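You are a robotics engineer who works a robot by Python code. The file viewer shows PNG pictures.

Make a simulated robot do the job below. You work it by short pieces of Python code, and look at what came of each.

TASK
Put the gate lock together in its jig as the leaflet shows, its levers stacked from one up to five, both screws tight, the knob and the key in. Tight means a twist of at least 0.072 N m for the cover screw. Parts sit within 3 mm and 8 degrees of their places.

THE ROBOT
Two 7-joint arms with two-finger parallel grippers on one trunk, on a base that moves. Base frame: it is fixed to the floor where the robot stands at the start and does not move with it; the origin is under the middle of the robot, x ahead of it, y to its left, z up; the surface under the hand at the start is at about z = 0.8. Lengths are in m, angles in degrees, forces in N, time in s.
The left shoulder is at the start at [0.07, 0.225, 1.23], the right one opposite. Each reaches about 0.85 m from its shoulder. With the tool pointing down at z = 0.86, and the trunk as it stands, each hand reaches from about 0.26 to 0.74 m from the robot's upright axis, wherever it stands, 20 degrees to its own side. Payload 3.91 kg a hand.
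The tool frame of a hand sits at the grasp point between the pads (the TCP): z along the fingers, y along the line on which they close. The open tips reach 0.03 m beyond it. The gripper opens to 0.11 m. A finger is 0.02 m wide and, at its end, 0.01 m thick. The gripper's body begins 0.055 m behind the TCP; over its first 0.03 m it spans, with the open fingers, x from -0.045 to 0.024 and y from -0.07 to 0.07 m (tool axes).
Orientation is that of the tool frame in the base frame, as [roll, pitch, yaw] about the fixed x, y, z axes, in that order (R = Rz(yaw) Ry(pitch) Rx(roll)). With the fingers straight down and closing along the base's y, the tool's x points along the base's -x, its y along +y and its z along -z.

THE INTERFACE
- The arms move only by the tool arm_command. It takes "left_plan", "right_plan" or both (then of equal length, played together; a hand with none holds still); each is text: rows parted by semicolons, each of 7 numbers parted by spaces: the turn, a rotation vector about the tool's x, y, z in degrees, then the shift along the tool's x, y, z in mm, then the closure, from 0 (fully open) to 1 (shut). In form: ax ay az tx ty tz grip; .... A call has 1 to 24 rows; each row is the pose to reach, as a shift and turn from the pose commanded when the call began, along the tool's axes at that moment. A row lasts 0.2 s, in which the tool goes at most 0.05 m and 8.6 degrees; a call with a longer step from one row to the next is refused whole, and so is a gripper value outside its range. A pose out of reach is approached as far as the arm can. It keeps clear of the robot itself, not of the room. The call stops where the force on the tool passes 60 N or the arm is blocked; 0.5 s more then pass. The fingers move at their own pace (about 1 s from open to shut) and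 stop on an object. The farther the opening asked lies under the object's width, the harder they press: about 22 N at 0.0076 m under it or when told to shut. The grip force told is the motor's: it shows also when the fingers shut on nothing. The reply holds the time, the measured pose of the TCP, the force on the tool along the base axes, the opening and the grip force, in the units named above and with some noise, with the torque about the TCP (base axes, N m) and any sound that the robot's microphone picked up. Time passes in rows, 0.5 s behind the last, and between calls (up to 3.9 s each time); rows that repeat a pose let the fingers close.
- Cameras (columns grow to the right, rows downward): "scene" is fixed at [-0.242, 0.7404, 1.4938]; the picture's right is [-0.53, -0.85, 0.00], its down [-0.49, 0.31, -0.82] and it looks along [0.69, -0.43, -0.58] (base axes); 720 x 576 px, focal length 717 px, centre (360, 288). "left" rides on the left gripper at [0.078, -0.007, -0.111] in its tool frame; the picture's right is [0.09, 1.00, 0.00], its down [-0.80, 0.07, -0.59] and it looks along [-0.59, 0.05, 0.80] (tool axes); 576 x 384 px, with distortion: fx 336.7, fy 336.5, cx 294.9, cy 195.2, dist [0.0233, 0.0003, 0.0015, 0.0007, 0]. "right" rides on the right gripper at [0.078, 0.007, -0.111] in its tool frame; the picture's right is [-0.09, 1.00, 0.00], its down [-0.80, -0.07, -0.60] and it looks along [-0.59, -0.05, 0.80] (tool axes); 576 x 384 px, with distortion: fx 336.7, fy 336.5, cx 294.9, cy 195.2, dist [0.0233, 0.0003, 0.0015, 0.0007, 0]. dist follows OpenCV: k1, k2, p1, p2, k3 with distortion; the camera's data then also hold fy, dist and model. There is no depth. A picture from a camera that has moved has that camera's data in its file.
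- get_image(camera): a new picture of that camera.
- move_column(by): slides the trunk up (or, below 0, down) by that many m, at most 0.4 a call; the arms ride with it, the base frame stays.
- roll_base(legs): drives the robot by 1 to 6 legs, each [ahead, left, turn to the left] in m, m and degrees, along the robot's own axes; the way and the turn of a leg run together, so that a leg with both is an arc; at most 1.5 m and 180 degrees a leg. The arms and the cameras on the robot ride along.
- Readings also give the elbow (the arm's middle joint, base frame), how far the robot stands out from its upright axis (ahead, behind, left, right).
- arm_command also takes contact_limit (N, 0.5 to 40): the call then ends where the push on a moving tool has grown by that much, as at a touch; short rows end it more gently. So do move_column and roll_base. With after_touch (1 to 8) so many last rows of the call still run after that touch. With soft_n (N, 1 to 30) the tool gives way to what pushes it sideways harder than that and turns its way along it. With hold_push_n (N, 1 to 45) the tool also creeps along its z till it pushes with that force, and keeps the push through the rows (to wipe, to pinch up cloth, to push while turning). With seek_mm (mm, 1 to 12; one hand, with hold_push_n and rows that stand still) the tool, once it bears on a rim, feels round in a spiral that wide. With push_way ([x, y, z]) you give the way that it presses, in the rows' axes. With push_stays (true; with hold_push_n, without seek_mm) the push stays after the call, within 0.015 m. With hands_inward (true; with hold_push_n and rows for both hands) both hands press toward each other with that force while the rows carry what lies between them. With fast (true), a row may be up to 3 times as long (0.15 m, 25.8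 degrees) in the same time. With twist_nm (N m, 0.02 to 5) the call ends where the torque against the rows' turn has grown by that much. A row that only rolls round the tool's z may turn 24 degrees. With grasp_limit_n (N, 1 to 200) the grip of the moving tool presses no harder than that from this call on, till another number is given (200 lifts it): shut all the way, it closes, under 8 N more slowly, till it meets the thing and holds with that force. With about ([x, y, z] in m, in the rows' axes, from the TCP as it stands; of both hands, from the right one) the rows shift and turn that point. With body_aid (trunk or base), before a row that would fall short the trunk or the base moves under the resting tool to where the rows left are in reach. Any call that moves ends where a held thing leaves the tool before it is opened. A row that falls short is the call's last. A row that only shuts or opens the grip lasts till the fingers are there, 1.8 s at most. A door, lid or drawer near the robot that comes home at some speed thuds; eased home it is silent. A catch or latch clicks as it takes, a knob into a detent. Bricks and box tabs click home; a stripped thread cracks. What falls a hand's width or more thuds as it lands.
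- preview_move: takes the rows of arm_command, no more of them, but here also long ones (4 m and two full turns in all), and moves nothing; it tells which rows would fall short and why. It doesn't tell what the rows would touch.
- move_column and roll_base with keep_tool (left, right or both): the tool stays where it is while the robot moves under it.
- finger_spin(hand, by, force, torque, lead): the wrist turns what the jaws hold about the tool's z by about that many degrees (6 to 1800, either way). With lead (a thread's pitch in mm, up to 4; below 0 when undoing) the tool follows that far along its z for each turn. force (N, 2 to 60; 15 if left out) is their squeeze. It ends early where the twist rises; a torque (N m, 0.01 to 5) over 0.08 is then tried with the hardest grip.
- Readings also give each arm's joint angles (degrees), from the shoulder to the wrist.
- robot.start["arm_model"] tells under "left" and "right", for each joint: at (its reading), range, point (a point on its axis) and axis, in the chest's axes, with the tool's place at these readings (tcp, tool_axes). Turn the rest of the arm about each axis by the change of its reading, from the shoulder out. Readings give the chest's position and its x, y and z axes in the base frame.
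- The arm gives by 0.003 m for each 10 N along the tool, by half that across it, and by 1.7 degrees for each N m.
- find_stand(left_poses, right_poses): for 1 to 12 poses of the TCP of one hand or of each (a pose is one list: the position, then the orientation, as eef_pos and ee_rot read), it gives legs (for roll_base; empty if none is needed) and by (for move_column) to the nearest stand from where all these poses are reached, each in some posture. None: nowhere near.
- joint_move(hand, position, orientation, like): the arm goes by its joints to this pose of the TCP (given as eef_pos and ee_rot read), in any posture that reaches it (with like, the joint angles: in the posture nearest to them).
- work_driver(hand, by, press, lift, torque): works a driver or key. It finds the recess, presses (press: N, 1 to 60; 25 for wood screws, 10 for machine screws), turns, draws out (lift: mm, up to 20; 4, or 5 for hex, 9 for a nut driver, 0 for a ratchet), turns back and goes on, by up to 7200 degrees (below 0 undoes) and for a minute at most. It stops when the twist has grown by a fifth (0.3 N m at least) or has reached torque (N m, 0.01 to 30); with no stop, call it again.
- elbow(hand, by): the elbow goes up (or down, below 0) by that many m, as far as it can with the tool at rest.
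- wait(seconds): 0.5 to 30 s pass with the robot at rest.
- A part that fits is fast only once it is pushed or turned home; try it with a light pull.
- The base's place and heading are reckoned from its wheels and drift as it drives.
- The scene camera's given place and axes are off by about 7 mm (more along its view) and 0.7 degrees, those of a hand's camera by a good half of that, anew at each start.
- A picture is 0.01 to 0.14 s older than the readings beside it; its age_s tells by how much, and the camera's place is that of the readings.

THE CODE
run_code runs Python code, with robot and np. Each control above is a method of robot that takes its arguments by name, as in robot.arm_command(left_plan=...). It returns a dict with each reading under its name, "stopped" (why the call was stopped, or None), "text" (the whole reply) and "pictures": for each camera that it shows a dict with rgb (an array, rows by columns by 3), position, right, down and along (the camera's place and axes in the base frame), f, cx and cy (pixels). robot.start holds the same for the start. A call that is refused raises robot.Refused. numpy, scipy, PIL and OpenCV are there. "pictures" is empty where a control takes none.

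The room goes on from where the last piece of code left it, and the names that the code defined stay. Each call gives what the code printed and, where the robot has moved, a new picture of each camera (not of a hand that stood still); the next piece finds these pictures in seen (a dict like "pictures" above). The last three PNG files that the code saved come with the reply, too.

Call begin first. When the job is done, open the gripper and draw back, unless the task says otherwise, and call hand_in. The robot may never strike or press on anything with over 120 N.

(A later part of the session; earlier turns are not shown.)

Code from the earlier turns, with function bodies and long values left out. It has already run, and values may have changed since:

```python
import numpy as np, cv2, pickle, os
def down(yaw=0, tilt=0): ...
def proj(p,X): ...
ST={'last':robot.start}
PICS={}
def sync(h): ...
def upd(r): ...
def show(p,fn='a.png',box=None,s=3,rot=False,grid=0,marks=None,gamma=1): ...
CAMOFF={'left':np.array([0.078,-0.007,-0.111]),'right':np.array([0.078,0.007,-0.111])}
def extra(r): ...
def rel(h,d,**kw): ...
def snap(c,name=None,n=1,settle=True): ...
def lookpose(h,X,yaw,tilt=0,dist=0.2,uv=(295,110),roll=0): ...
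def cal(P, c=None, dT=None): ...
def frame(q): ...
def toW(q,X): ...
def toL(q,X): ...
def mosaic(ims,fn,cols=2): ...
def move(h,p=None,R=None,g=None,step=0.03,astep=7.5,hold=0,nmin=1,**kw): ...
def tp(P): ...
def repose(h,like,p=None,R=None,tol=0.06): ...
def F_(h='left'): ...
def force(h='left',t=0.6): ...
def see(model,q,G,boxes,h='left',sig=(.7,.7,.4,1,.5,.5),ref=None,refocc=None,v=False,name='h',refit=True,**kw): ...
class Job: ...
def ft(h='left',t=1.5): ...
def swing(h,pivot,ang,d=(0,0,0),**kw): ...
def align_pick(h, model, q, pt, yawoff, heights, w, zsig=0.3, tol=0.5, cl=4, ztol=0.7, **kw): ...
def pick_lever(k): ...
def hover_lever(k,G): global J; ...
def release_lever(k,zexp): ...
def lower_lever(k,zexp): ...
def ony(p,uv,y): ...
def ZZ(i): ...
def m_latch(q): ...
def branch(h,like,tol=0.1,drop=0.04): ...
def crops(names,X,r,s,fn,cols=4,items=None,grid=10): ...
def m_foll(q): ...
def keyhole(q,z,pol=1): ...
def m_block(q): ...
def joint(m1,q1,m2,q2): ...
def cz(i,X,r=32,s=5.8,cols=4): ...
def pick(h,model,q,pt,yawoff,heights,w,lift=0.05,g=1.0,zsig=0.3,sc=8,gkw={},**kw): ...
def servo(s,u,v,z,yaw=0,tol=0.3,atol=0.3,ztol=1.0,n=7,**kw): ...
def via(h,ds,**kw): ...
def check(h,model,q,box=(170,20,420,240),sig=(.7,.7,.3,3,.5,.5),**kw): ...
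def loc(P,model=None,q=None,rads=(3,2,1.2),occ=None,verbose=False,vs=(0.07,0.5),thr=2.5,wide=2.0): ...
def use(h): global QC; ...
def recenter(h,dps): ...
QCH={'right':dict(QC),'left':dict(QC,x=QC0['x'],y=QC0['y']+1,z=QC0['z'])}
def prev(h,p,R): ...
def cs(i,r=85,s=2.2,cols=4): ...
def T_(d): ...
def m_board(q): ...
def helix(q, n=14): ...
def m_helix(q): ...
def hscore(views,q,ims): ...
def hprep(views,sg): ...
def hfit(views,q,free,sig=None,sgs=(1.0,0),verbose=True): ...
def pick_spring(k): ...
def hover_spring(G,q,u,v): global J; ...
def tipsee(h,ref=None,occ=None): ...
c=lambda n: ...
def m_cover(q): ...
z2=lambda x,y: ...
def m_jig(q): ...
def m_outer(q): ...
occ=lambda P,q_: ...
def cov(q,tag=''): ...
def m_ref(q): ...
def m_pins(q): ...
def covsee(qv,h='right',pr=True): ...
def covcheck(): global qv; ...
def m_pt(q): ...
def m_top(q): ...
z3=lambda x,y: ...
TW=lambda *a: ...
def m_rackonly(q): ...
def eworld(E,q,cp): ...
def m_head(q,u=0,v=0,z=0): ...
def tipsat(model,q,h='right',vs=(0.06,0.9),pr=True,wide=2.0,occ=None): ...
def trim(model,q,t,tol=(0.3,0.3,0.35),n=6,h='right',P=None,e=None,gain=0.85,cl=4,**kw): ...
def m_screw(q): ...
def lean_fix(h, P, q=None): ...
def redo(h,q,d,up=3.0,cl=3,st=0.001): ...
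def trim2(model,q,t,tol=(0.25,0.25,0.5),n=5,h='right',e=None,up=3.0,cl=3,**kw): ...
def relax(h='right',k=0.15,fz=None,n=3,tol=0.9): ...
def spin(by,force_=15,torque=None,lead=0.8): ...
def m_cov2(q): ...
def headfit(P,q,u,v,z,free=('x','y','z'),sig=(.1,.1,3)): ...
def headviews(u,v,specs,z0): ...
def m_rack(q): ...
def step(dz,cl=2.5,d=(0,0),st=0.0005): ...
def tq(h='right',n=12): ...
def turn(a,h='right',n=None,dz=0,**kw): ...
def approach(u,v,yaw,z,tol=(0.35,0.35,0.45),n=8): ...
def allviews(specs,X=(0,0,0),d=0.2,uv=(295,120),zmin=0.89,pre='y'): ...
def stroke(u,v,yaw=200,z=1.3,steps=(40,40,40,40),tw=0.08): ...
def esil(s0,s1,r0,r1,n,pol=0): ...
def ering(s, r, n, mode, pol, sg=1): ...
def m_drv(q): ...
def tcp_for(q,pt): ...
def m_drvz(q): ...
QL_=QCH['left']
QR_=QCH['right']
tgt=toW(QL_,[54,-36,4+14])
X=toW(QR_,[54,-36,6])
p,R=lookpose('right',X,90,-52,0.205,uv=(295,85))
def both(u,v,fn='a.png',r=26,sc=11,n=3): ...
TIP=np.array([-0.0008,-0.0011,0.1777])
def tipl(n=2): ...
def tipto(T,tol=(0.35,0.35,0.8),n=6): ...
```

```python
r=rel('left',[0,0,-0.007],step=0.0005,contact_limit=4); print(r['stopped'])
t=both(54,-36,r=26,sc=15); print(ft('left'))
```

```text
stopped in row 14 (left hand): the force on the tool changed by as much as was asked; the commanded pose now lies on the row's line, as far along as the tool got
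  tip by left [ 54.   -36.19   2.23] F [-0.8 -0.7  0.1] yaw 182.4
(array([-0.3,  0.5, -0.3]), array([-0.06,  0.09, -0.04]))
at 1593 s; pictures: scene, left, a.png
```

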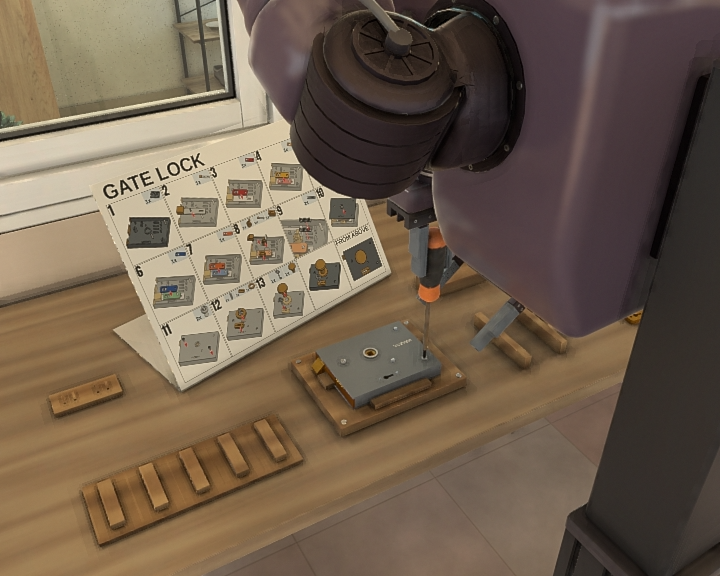

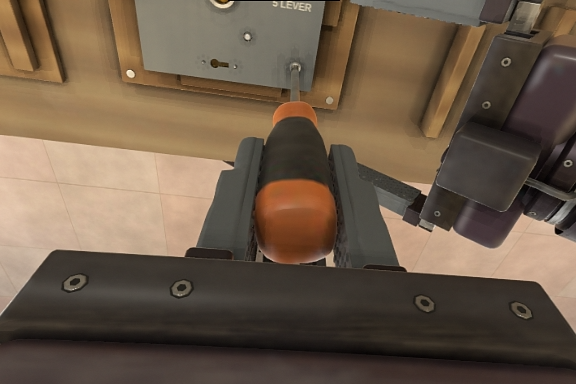

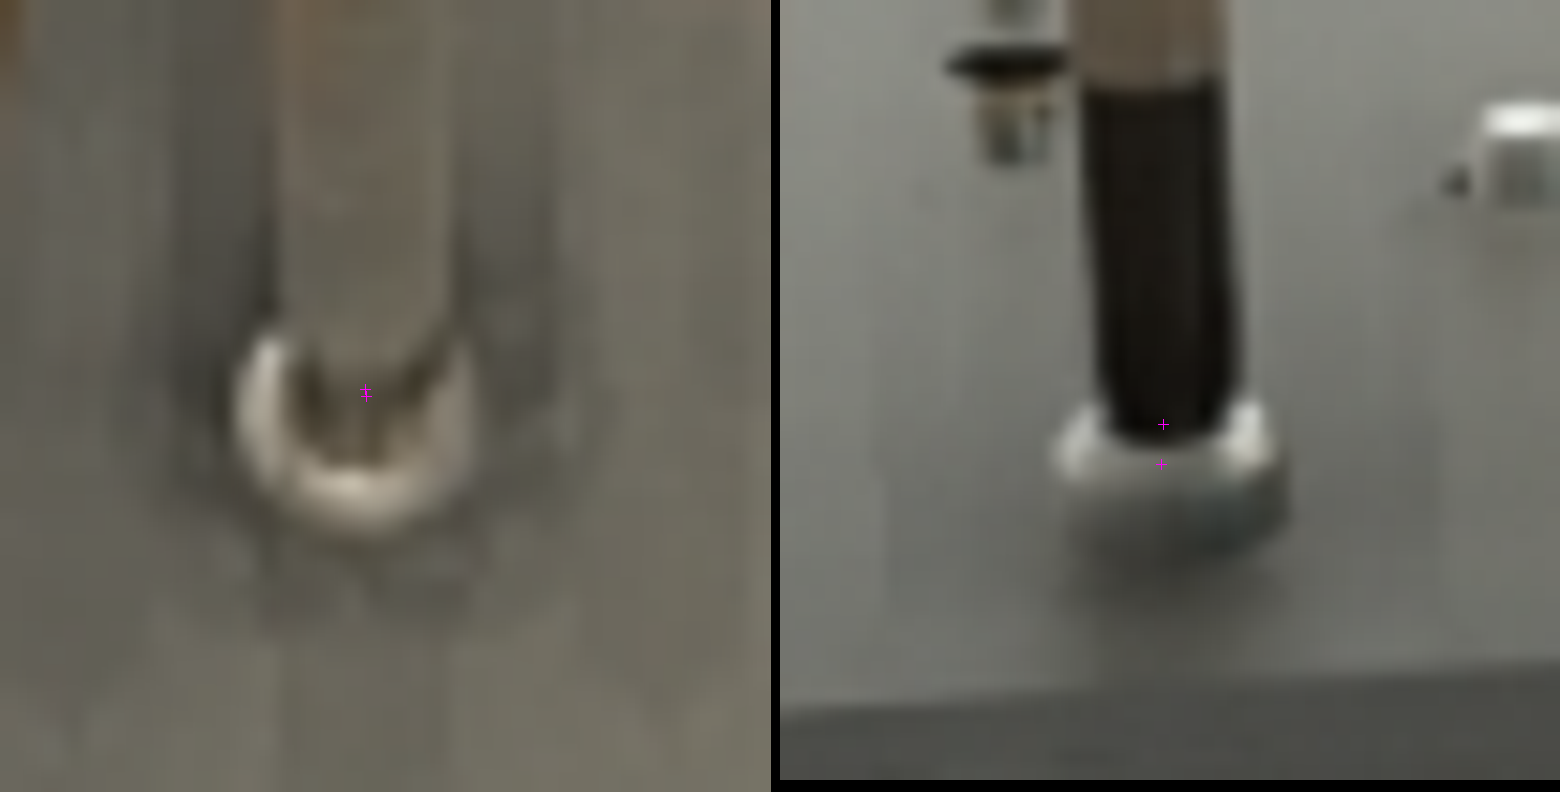

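```python
def dturn(a,tw=None,per=0.5,dz=0):
    n=int(min(24,max(1,np.ceil(abs(a)/per)))); q0=ST['last']['left_joint angles'][6]
    plan='; '.join('0 0 %.3f 0 0 %.3f 1'%(a*i/n,dz*i/n) for i in range(1,n+1))
    kw=dict(twist_nm=tw) if tw else {}
    r=upd(robot.arm_command(left_plan=plan,about=[float(x) for x in TIP],**kw)); sync('left')
    print('turn',a,tw,'->',(r['stopped'] or 'no stop')[:40],'dq7 %.1f'%(r['left_joint angles'][6]-q0),'T',r['left_torque'],'F',r['left_wrist_force'],'z',r['left_eef_pos'][2],[l for l in extra(r) if not l.startswith('stopped')])
    return r
r=rel('left',[0,0,-0.003],step=0.0005,hold=1); print(ft('left')); t=tipl()
r=dturn(12,0.05)
t=both(54,-36,r=26,sc=15); tq('left',6)
```

```text
(array([-1.6, -0.5,  8.3]), array([-0.02,  0.18, -0.01]))
  tip [ 54.09 -36.37   1.93] [-1.5 -0.3  8.7]
turn 12 0.05 -> no stop dq7 -11.0 T [0.1, 0.05, -0.02] F [-0.2, 1.4, 9.4] z 1.018 []
  tip by left [ 53.98 -36.3    1.81] F [-1.4  0.4  8.4] yaw 170.5
  T [ 0.052  0.005 -0.008] sd [0.029 0.02  0.024] F [-0.3  0.5  5.6]
at 1606 s; pictures: scene, left, a.png
```

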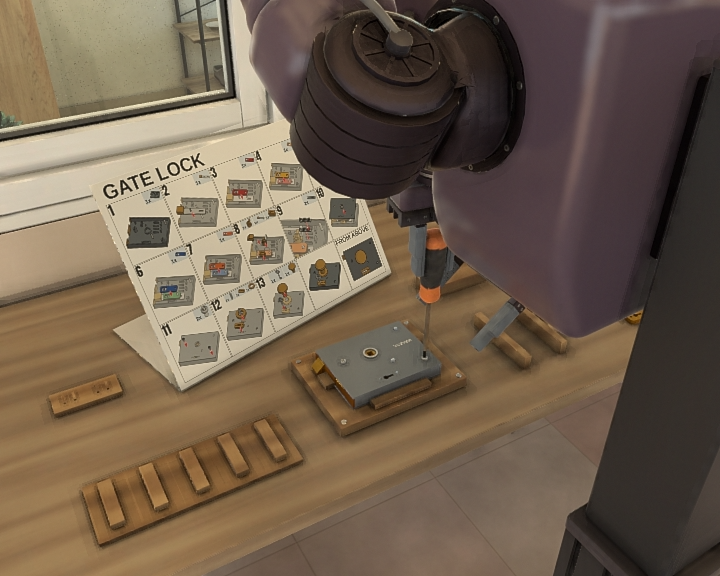

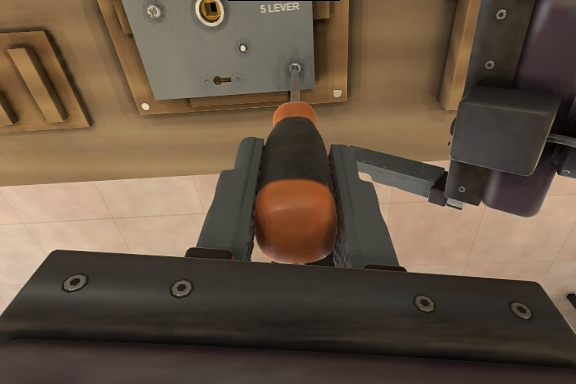

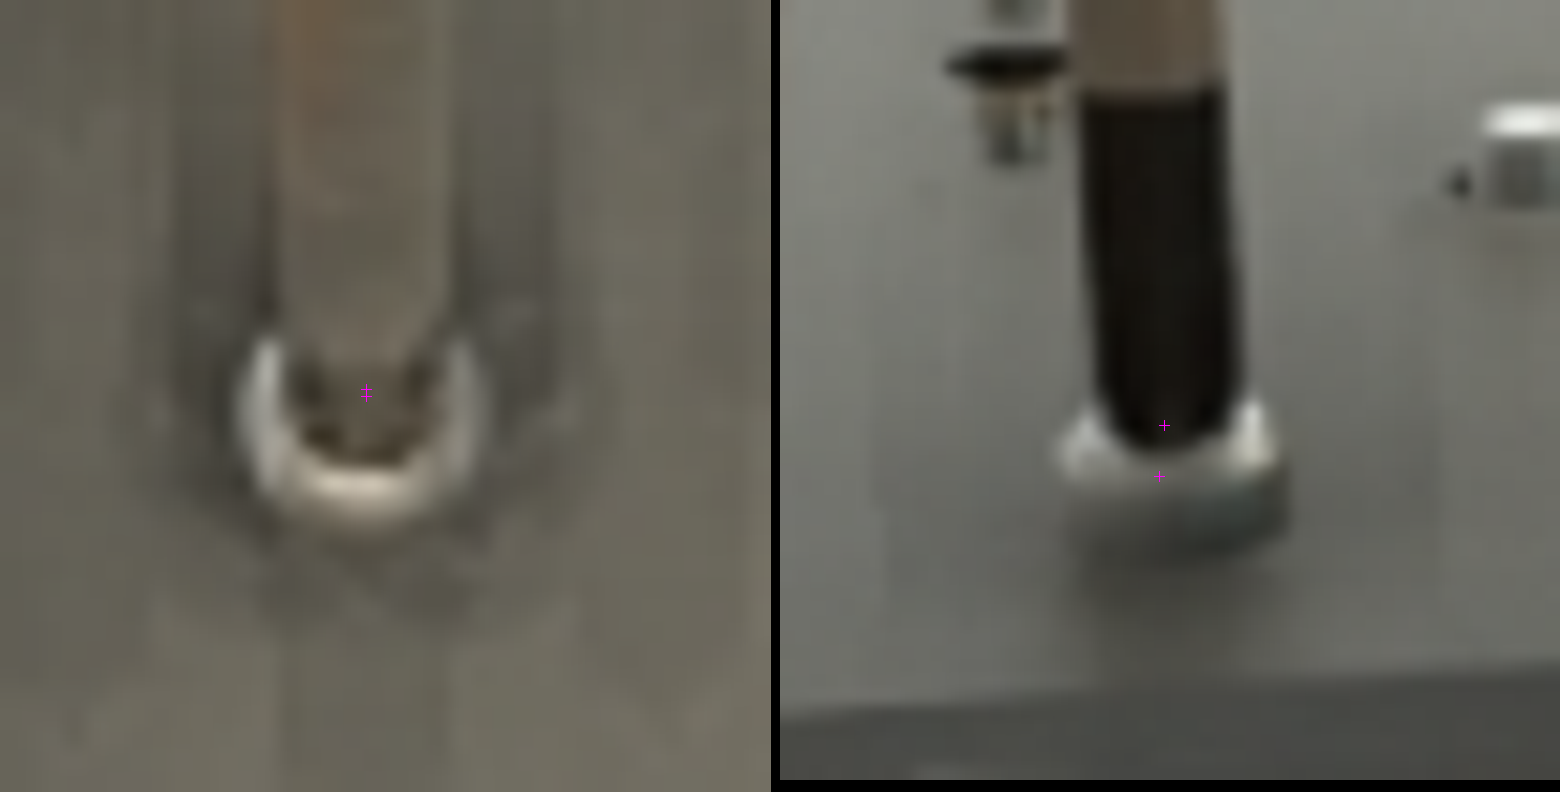

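```python
for k in range(7):
    r=dturn(12,0.05); t=tipl(1)
    if r['stopped']: break
    if F_('left')[2]<5: rel('left',[0,0,-0.001],hold=1)
t=both(54,-36,r=26,sc=15); tq('left',6)
```

```text
turn 12 0.05 -> no stop dq7 -12.0 T [0.05, 0.14, -0.03] F [-0.6, 0.7, 5.7] z 1.0164 []
  tip [ 54.08 -36.     0.93] [-1.3  0.6  5.6]
turn 12 0.05 -> no stop dq7 -11.0 T [0.03, 0.03, -0.02] F [-0.1, -0.3, 2.5] z 1.0168 []
  tip [ 53.82 -35.95   0.67] [ 0.1 -0.2  2.6]
turn 12 0.05 -> no stop dq7 -11.7 T [0.11, 0.12, -0.02] F [-2.1, 0.2, 10.0] z 1.0171 []
  tip [ 53.59 -35.8    0.71] [-0.4  0.2  8.8]
turn 12 0.05 -> stopped in row 13 (left hand): the torqu dq7 -5.1 T [-0.08, -0.09, 0.02] F [0.4, -0.6, -1.7] z 1.0168 []
  tip [ 53.73 -35.66   1.07] [ 0.2 -0.3 -1.8]
  tip by left [ 53.71 -35.64   1.07] F [ 0.8  0.3 -1.1] yaw 128.5
  T [-0.01   0.007  0.   ] sd [0.026 0.039 0.028] F [-0.3 -0.2 -0.4]
at 1639 s; pictures: scene, left, a.png
```

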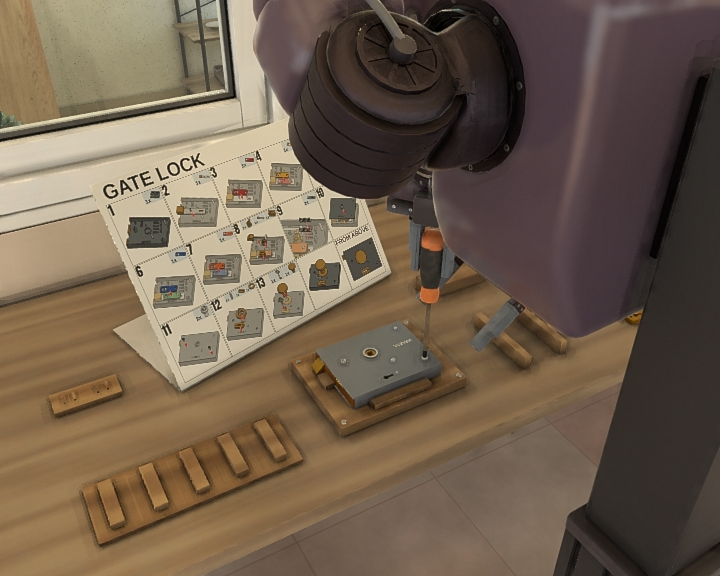

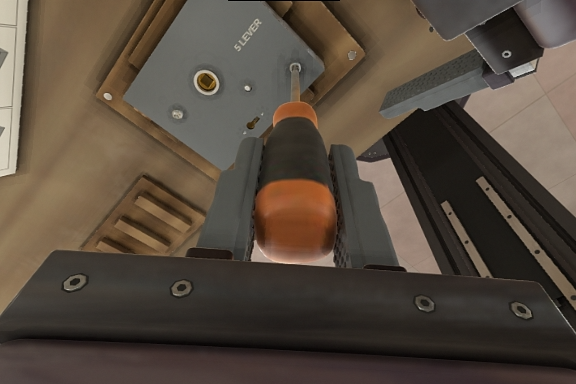

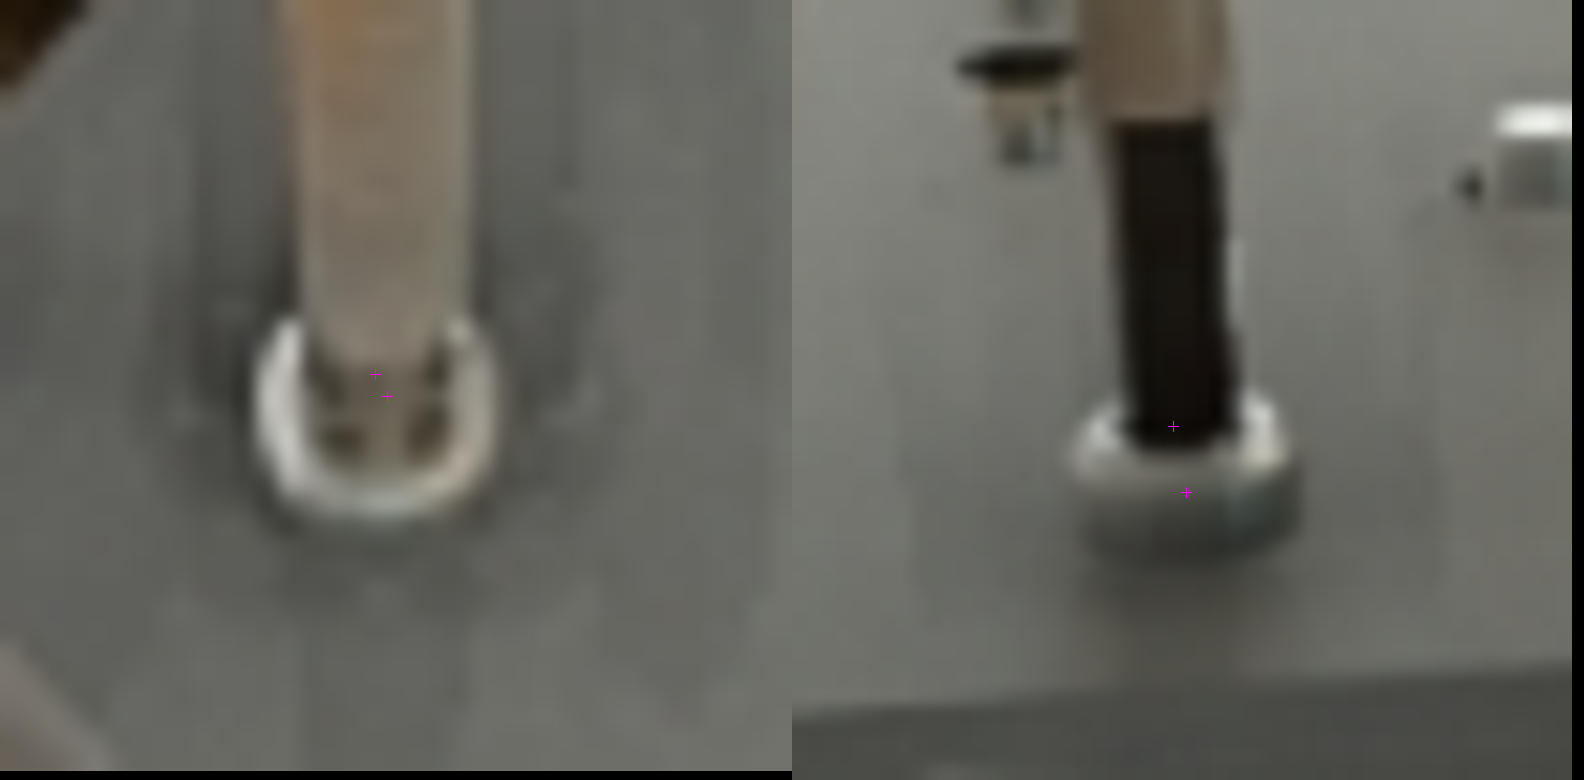

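```python
def press(fz=10):
    for i in range(4):
        f=force('left',0.6)
        if abs(f[2]-fz)<2 and np.abs(f[:2]).max()<1.5: break
        rel('left',np.array([f[0]*0.2*(abs(f[0])>0.9),f[1]*0.2*(abs(f[1])>0.9),(f[2]-fz)*0.27])/1000,step=0.001,hold=1)
    print('  press',F_('left'))
def tighten(tw,maxa=60,per=0.4):
    tot=0; q0=ST['last']['left_joint angles'][6]
    while tot<maxa:
        r=dturn(per*24,tw,per); tot+=per*24
        if r['stopped']: break
        T=tq('left',4)
        if T[2]>0.045: print('standing torque'); break
    print('total',round(q0-ST['last']['left_joint angles'][6],1)); return r
press(); tq('left',6); r=tighten(0.08); t=tipl(1)
```

```text
press [0.5 0.1 9.2]
  T [ 0.03  -0.013  0.005] sd [0.018 0.018 0.022] F [0.2 0.2 8.2]
turn 9.600000000000001 0.08 -> no stop dq7 -8.7 T [0.04, -0.02, 0.08] F [-0.3, 0.1, 5.5] z 1.0167 []
  T [ 0.035 -0.008  0.038] sd [0.005 0.008 0.029] F [0.  0.2 5.2]
turn 9.600000000000001 0.08 -> no stop dq7 -9.1 T [0.07, -0.06, 0.04] F [-0.1, 0.3, 8.5] z 1.0166 []
  T [ 0.032 -0.04   0.038] sd [0.016 0.019 0.026] F [ 0.4 -0.4  8. ]
turn 9.600000000000001 0.08 -> no stop dq7 -8.6 T [0.0, -0.05, 0.01] F [0.6, 0.1, 8.6] z 1.0166 []
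  T [ 0.01  -0.038  0.045] sd [0.034 0.023 0.015] F [ 0.2 -0.2  7.9]
turn 9.600000000000001 0.08 -> no stop dq7 -9.4 T [0.12, -0.07, 0.12] F [0.0, 0.2, 8.4] z 1.0162 []
  T [ 0.09  -0.05   0.035] sd [0.022 0.007 0.029] F [-0.1  0.9  8.2]
turn 9.600000000000001 0.08 -> stopped in row 11 (left hand): the torqu dq7 -3.6 T [-0.01, -0.02, 0.04] F [0.0, 0.7, -1.7] z 1.016 []
total 40.0
  tip [ 53.18 -34.84   0.01] [0.3 1.1 0. ]
at 1690 s; pictures: scene, left
```

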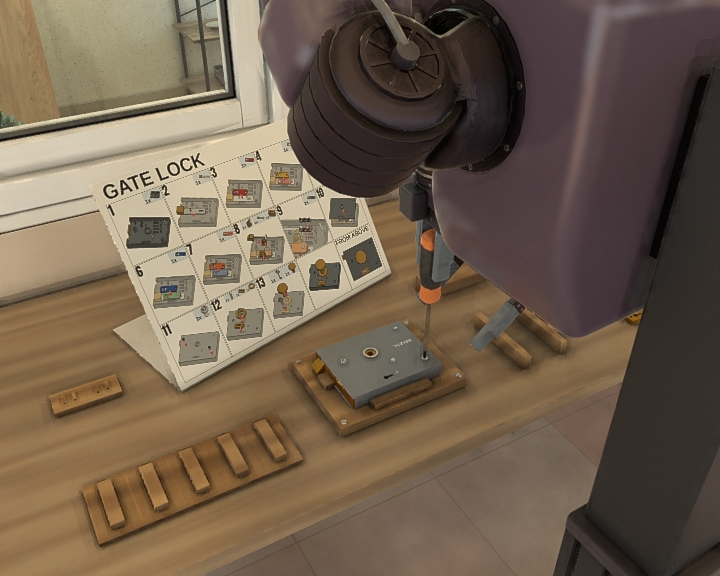

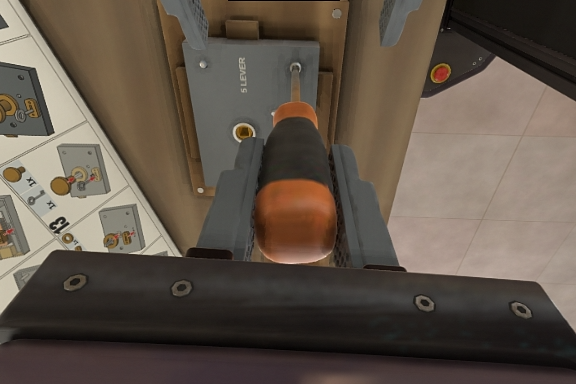

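```python
def retip(u,v,z=0.7):
    global TIP
    Pl=snap('left','tl',2); loc(Pl,model=m_cov2,q=QL_,vs=(0.07,0.6)); pl,Rl=tp(Pl); TIP=Rl.T@(toW(QL_,[u,v,z])-pl); print('  TIP',(TIP*1000).round(2))
press(); retip(54,-36); tq('left',10)
r=dturn(16,0.10,0.67); tq('left',4)
t=both(54,-36,r=26,sc=15)
```

```text
press [-0.3 -0.3  8.5]
  TIP [  0.14  -0.08 176.95]
  T [0.104 0.071 0.014] sd [0.027 0.023 0.022] F [-0.4  0.6  7.8]
turn 16 0.1 -> stopped in row 6 (left hand): the torque dq7 -3.1 T [0.03, 0.0, 0.04] F [-0.3, 0.0, -1.1] z 1.0152 []
  T [0.042 0.062 0.02 ] sd [0.013 0.008 0.016] F [-0.4  0.6 -1.1]
  tip by left [ 54.27 -36.06   1.24] F [-0.7  0.7 -2.4] yaw 82.9
at 1703 s; pictures: scene, left, a.png
```

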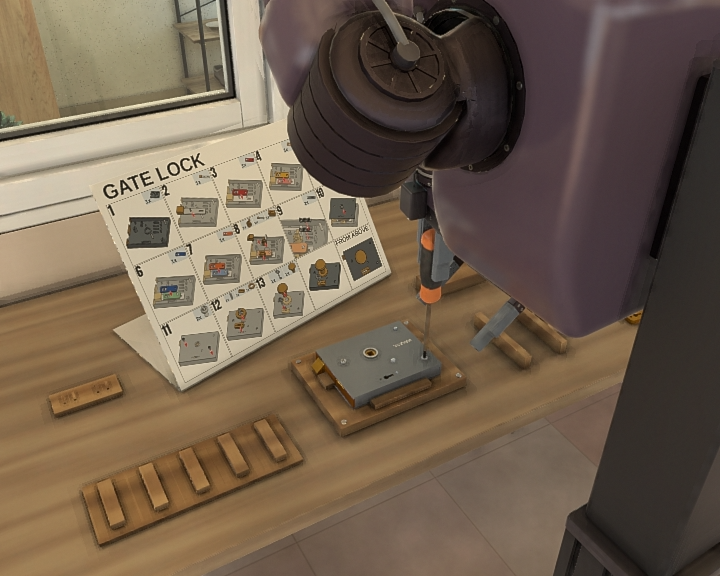

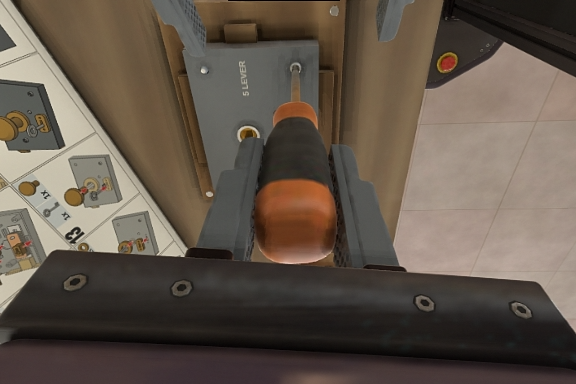

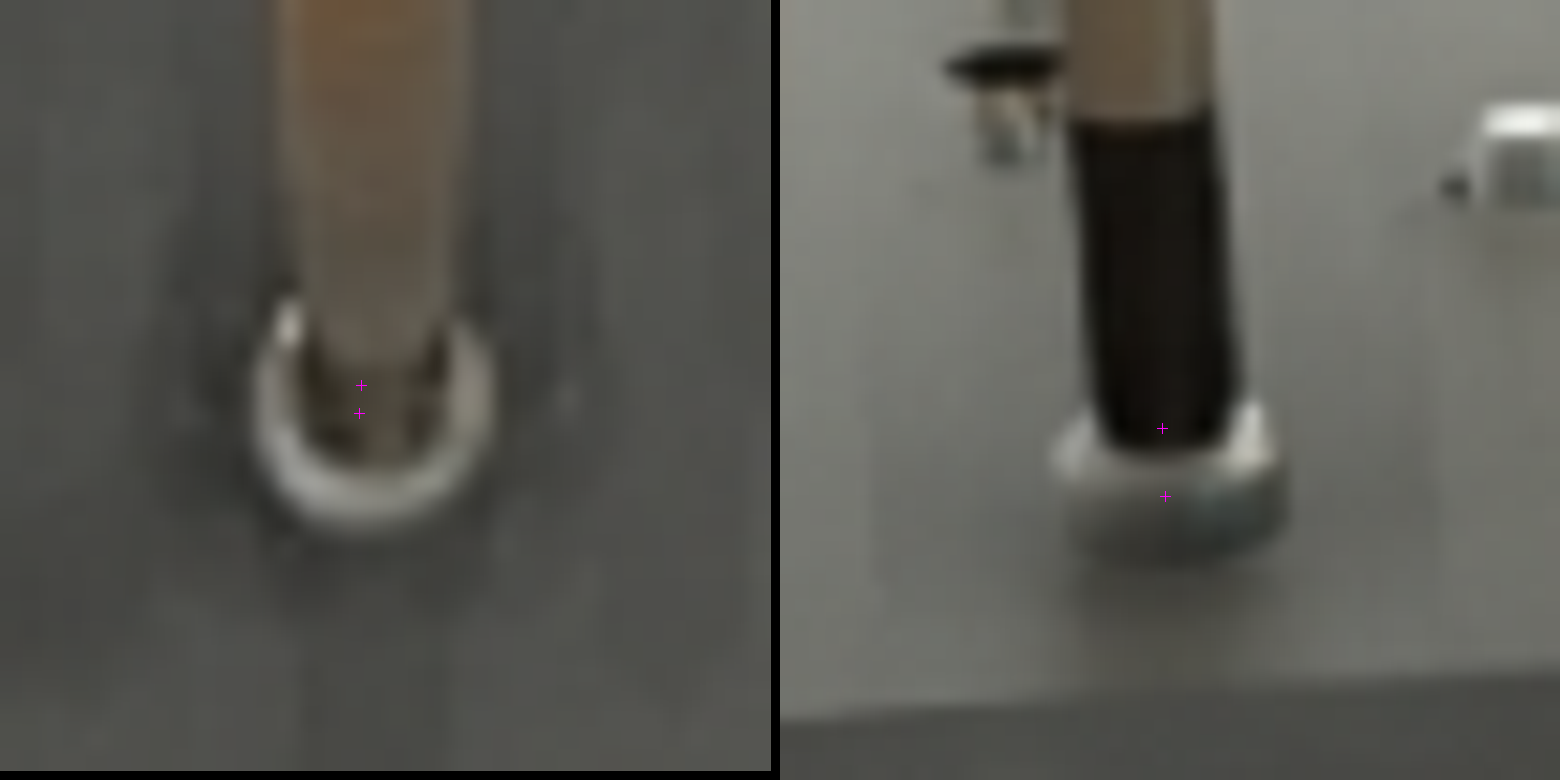

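```python
r=rel('left',[0,0,0.016],step=0.002); print(ft('left'))
Rt=down(QL_['yaw']+163)
move('left',toW(QL_,[-48,12,16])-Rt@TIP,Rt,step=0.012)
tipto((-47.75,12.4,7))
t=both(-47.75,12.4,r=22,sc=17)
```

```text
(array([-0.2,  0.2, -0.5]), array([0.01, 0.01, 0.  ]))
  tip [-48.97   9.21  16.52] [-0.1 -0.3  0.2]
  tip [-47.94  13.26   8.48] [ 0.7  0.7 -1. ]
  tip [-48.26  11.38   6.02] [-0.7 -0.7 -1.2]
  tip [-48.07  12.69   7.54] [-0.5  0.5 -0.9]
  tip by left [-48.05  12.71   7.54] F [ 0.3 -0.4  0. ] yaw 163.0
at 1714 s; pictures: scene, left, a.png
```

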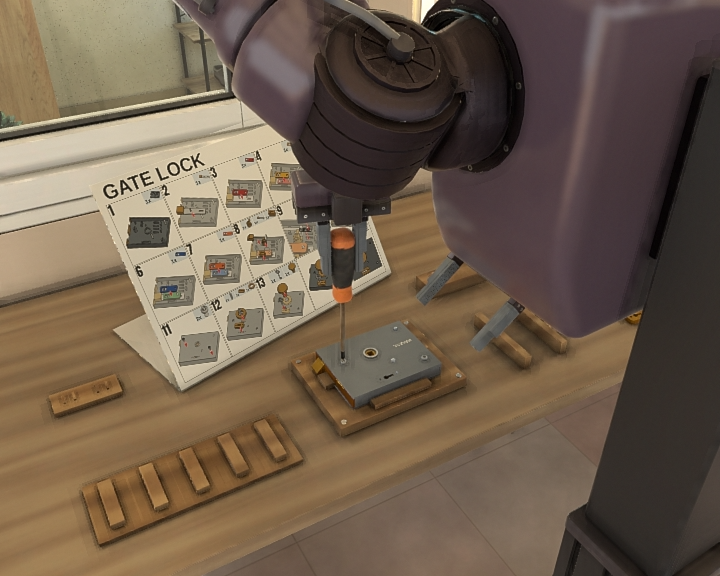

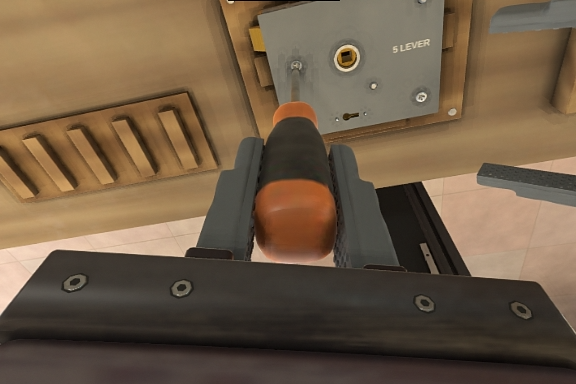

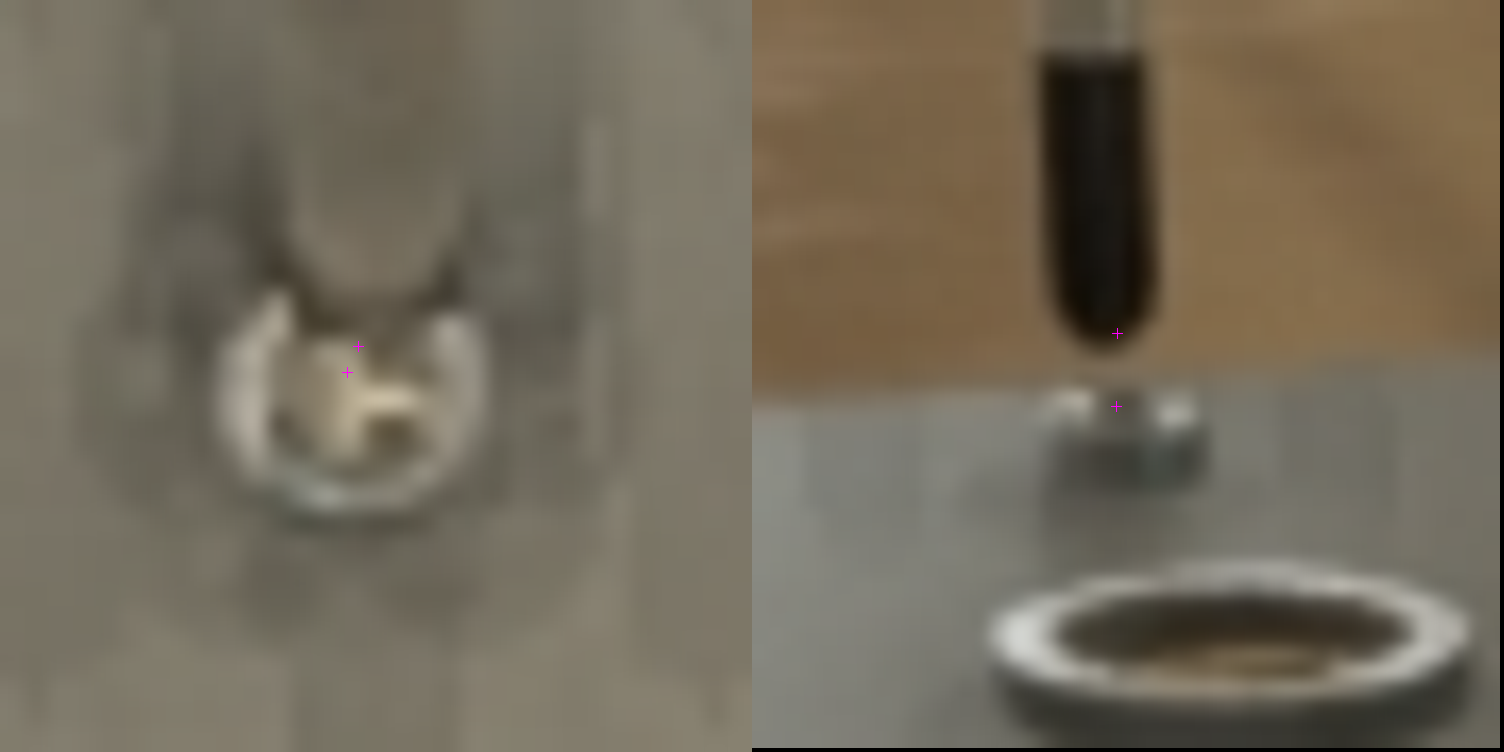

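```python
Pl=PICS['tl']; pl,Rl=tp(Pl); TIP=Rl.T@(toW(QL_,[-48.55,11.7,6.7])-pl); print(TIP*1000)
tipto((-47.75,12.4,6),tol=(0.4,0.4,1))
t=both(-47.75,12.4,'b.png',r=22,sc=17)
r=rel('left',[0,0,-0.0075],step=0.0005,contact_limit=4); print(r['stopped'])
press()
t=both(-47.75,12.4,r=22,sc=17)
```

```text
[ -0.974   -0.2663 177.793 ]
  tip [-48.55  11.69   6.7 ] [ 0.5 -0.3 -0.2]
  tip [-47.71  12.61   5.71] [-0.1  0.7 -0.7]
  tip by left [-47.7   12.59   5.7 ] F [ 0.4  0.1 -1.6] yaw 163.0
stopped in row 13 (left hand): the force on the tool changed by as much as was asked; the commanded pose now lies on the row's line, as far along as the tool got
  press [-1.2 -0.3  8.1]
  tip by left [-47.78  11.77   1.61] F [-0.7  0.8  8.1] yaw 163.3
at 1723 s; pictures: scene, left, b.png, a.png
```

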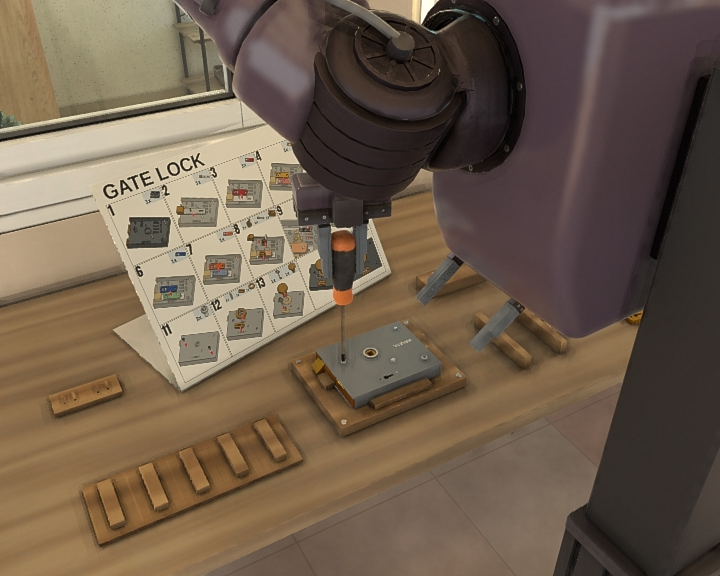

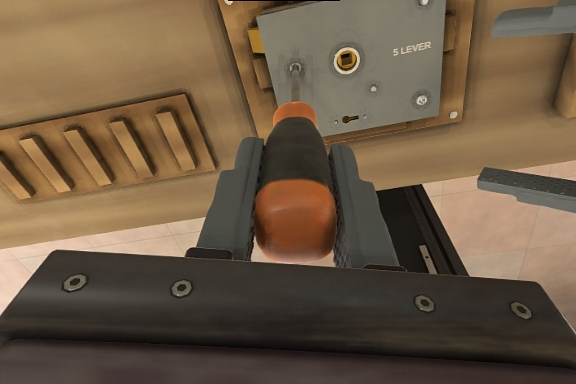

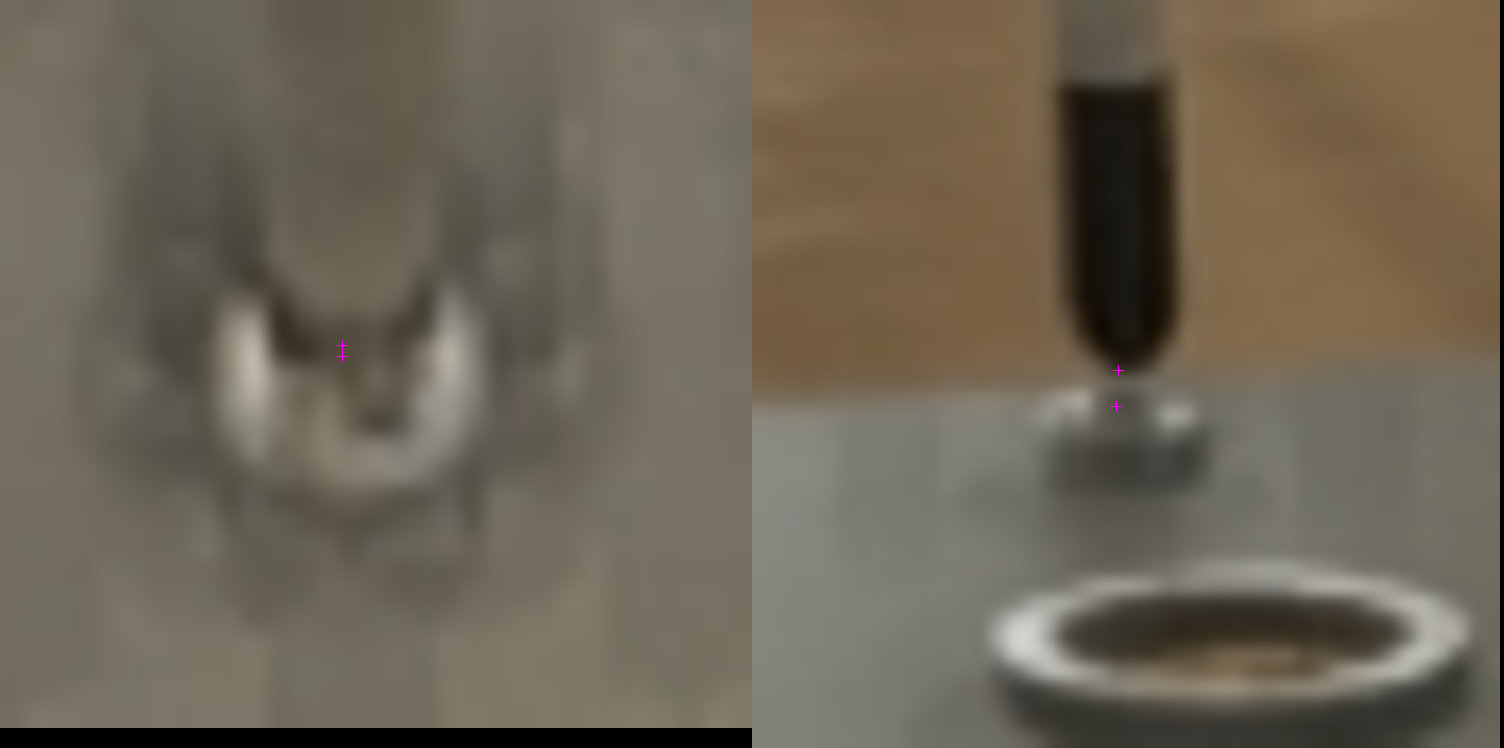

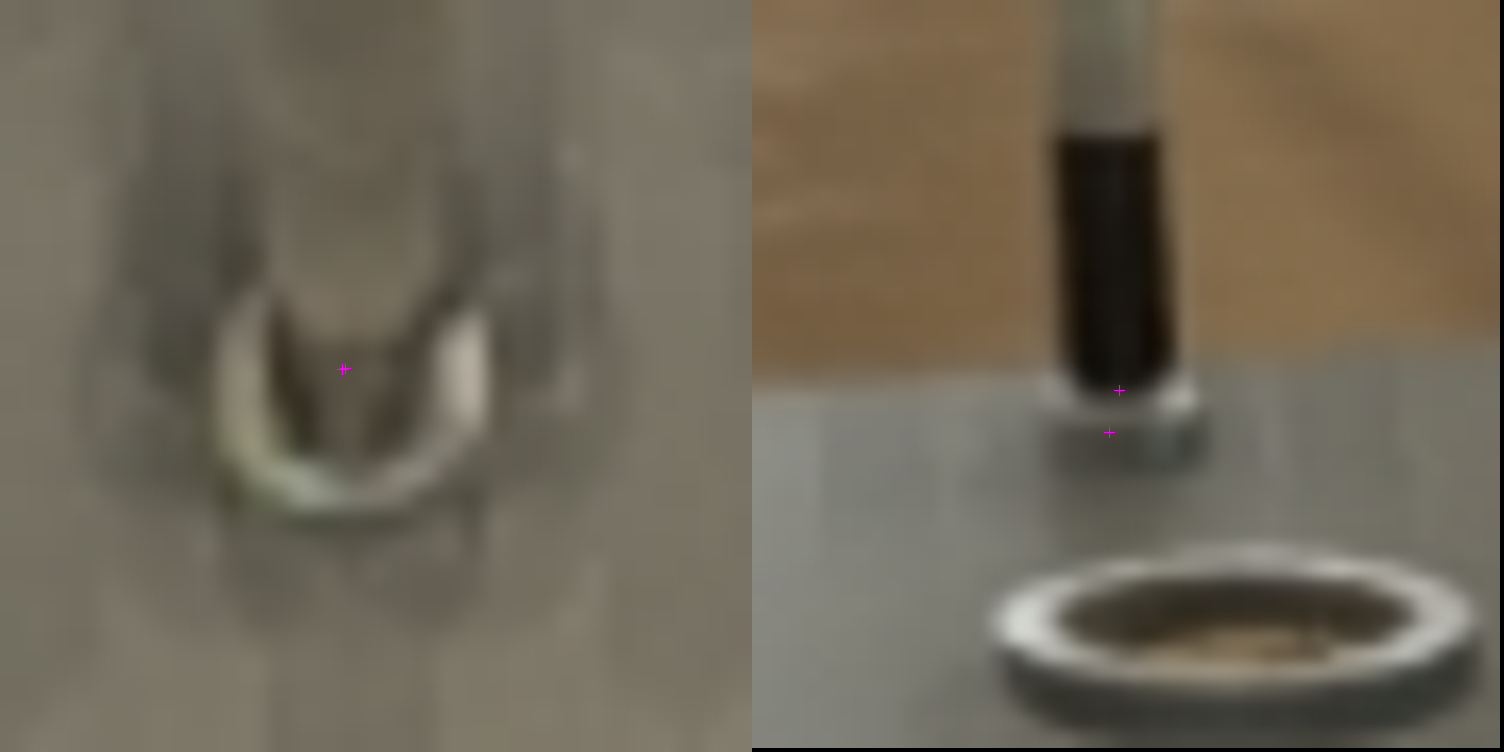

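```python
for k in range(8):
    r=dturn(12,0.05); t=tipl(1)
    if r['stopped']: break
    if F_('left')[2]<6: rel('left',[0,0,-0.001],hold=1)
t=both(-47.75,12.4,r=22,sc=17); tq('left',6)
```

```text
turn 12 0.05 -> no stop dq7 -11.6 T [0.09, 0.25, 0.01] F [-1.4, -0.1, 8.7] z 1.0169 []
  tip [-47.75  11.98   0.62] [-1.1 -1.   7.8]
turn 12 0.05 -> no stop dq7 -12.4 T [0.13, 0.18, 0.04] F [-0.8, 1.8, 8.3] z 1.0166 []
  tip [-47.92  12.4    0.86] [-1.3  1.1  8.4]
turn 12 0.05 -> no stop dq7 -11.4 T [0.16, 0.22, -0.01] F [-1.4, 0.3, 8.0] z 1.0166 []
  tip [-47.91  12.21   0.64] [-1.7  0.9  8.2]
turn 12 0.05 -> stopped in row 21 (left hand): the torqu dq7 -9.6 T [0.07, 0.1, 0.02] F [-1.0, 1.3, -1.7] z 1.0166 []
  tip [-47.97  12.13   0.72] [-0.4 -0.1 -0.9]
  tip by left [-47.96  12.15   0.71] F [-0.5  0.  -0.9] yaw 117.2
  T [ 0.038  0.107 -0.002] sd [0.009 0.014 0.018] F [-0.7  0.4 -0.6]
at 1754 s; pictures: scene, left, a.png
```

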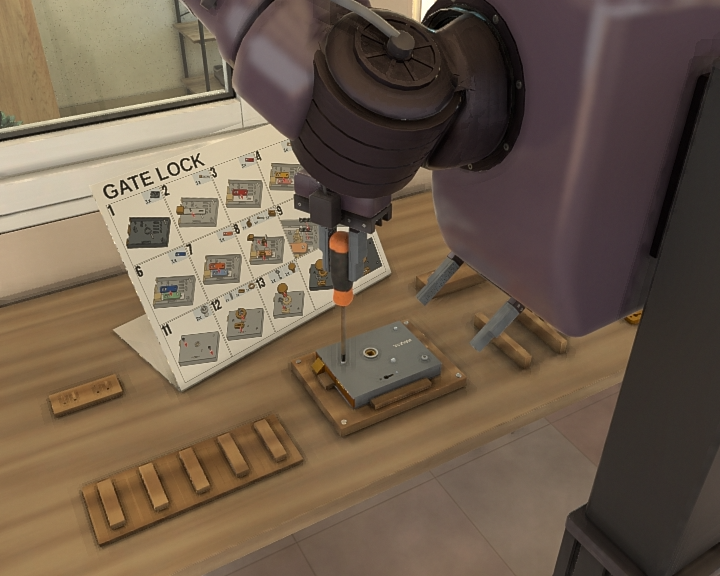

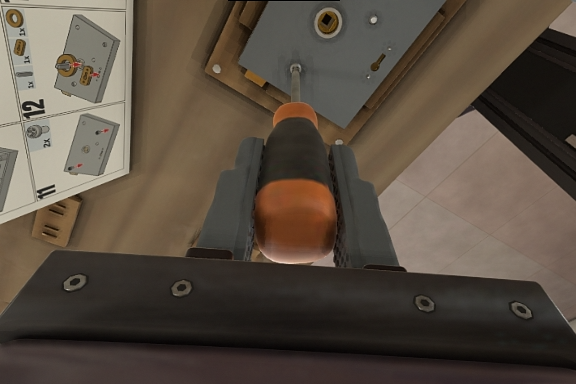

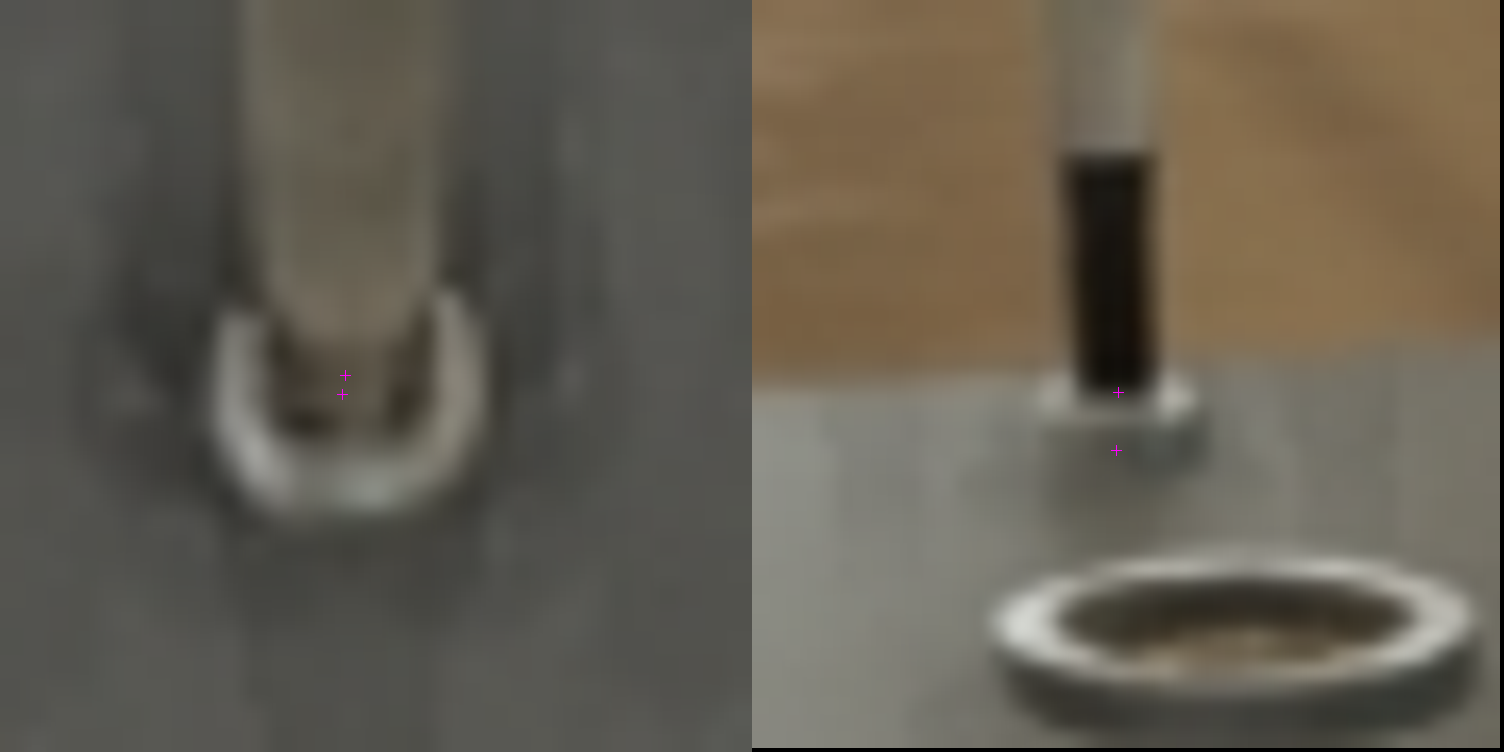

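```python
import inspect
press(); tq('left',6); r=tighten(0.08); both(-47.75,12.4)
```

```text
press [-0.8  0.7 10.5]
  T [0.108 0.183 0.   ] sd [0.007 0.035 0.017] F [-1.2  0.4 10.9]
turn 9.600000000000001 0.08 -> no stop dq7 -9.1 T [0.06, 0.09, 0.04] F [0.0, 0.1, 6.8] z 1.0166 []
  T [0.05 0.06 0.03] sd [0.016 0.025 0.012] F [-1.   0.2  7.8]
turn 9.600000000000001 0.08 -> no stop dq7 -9.8 T [0.07, 0.1, 0.08] F [0.8, 0.1, 7.5] z 1.0155 []
  T [0.045 0.05  0.015] sd [0.011 0.019 0.005] F [-0.4  0.3  7.6]
turn 9.600000000000001 0.08 -> stopped in row 18 (left hand): the torqu dq7 -5.9 T [-0.01, 0.09, 0.01] F [-0.5, 0.4, -1.5] z 1.017 []
total 24.9
  tip by left [-47.92  12.31   0.54] F [-0.5  0.  -1.8] yaw 92.0
at 1790 s; pictures: scene, left, a.png
```

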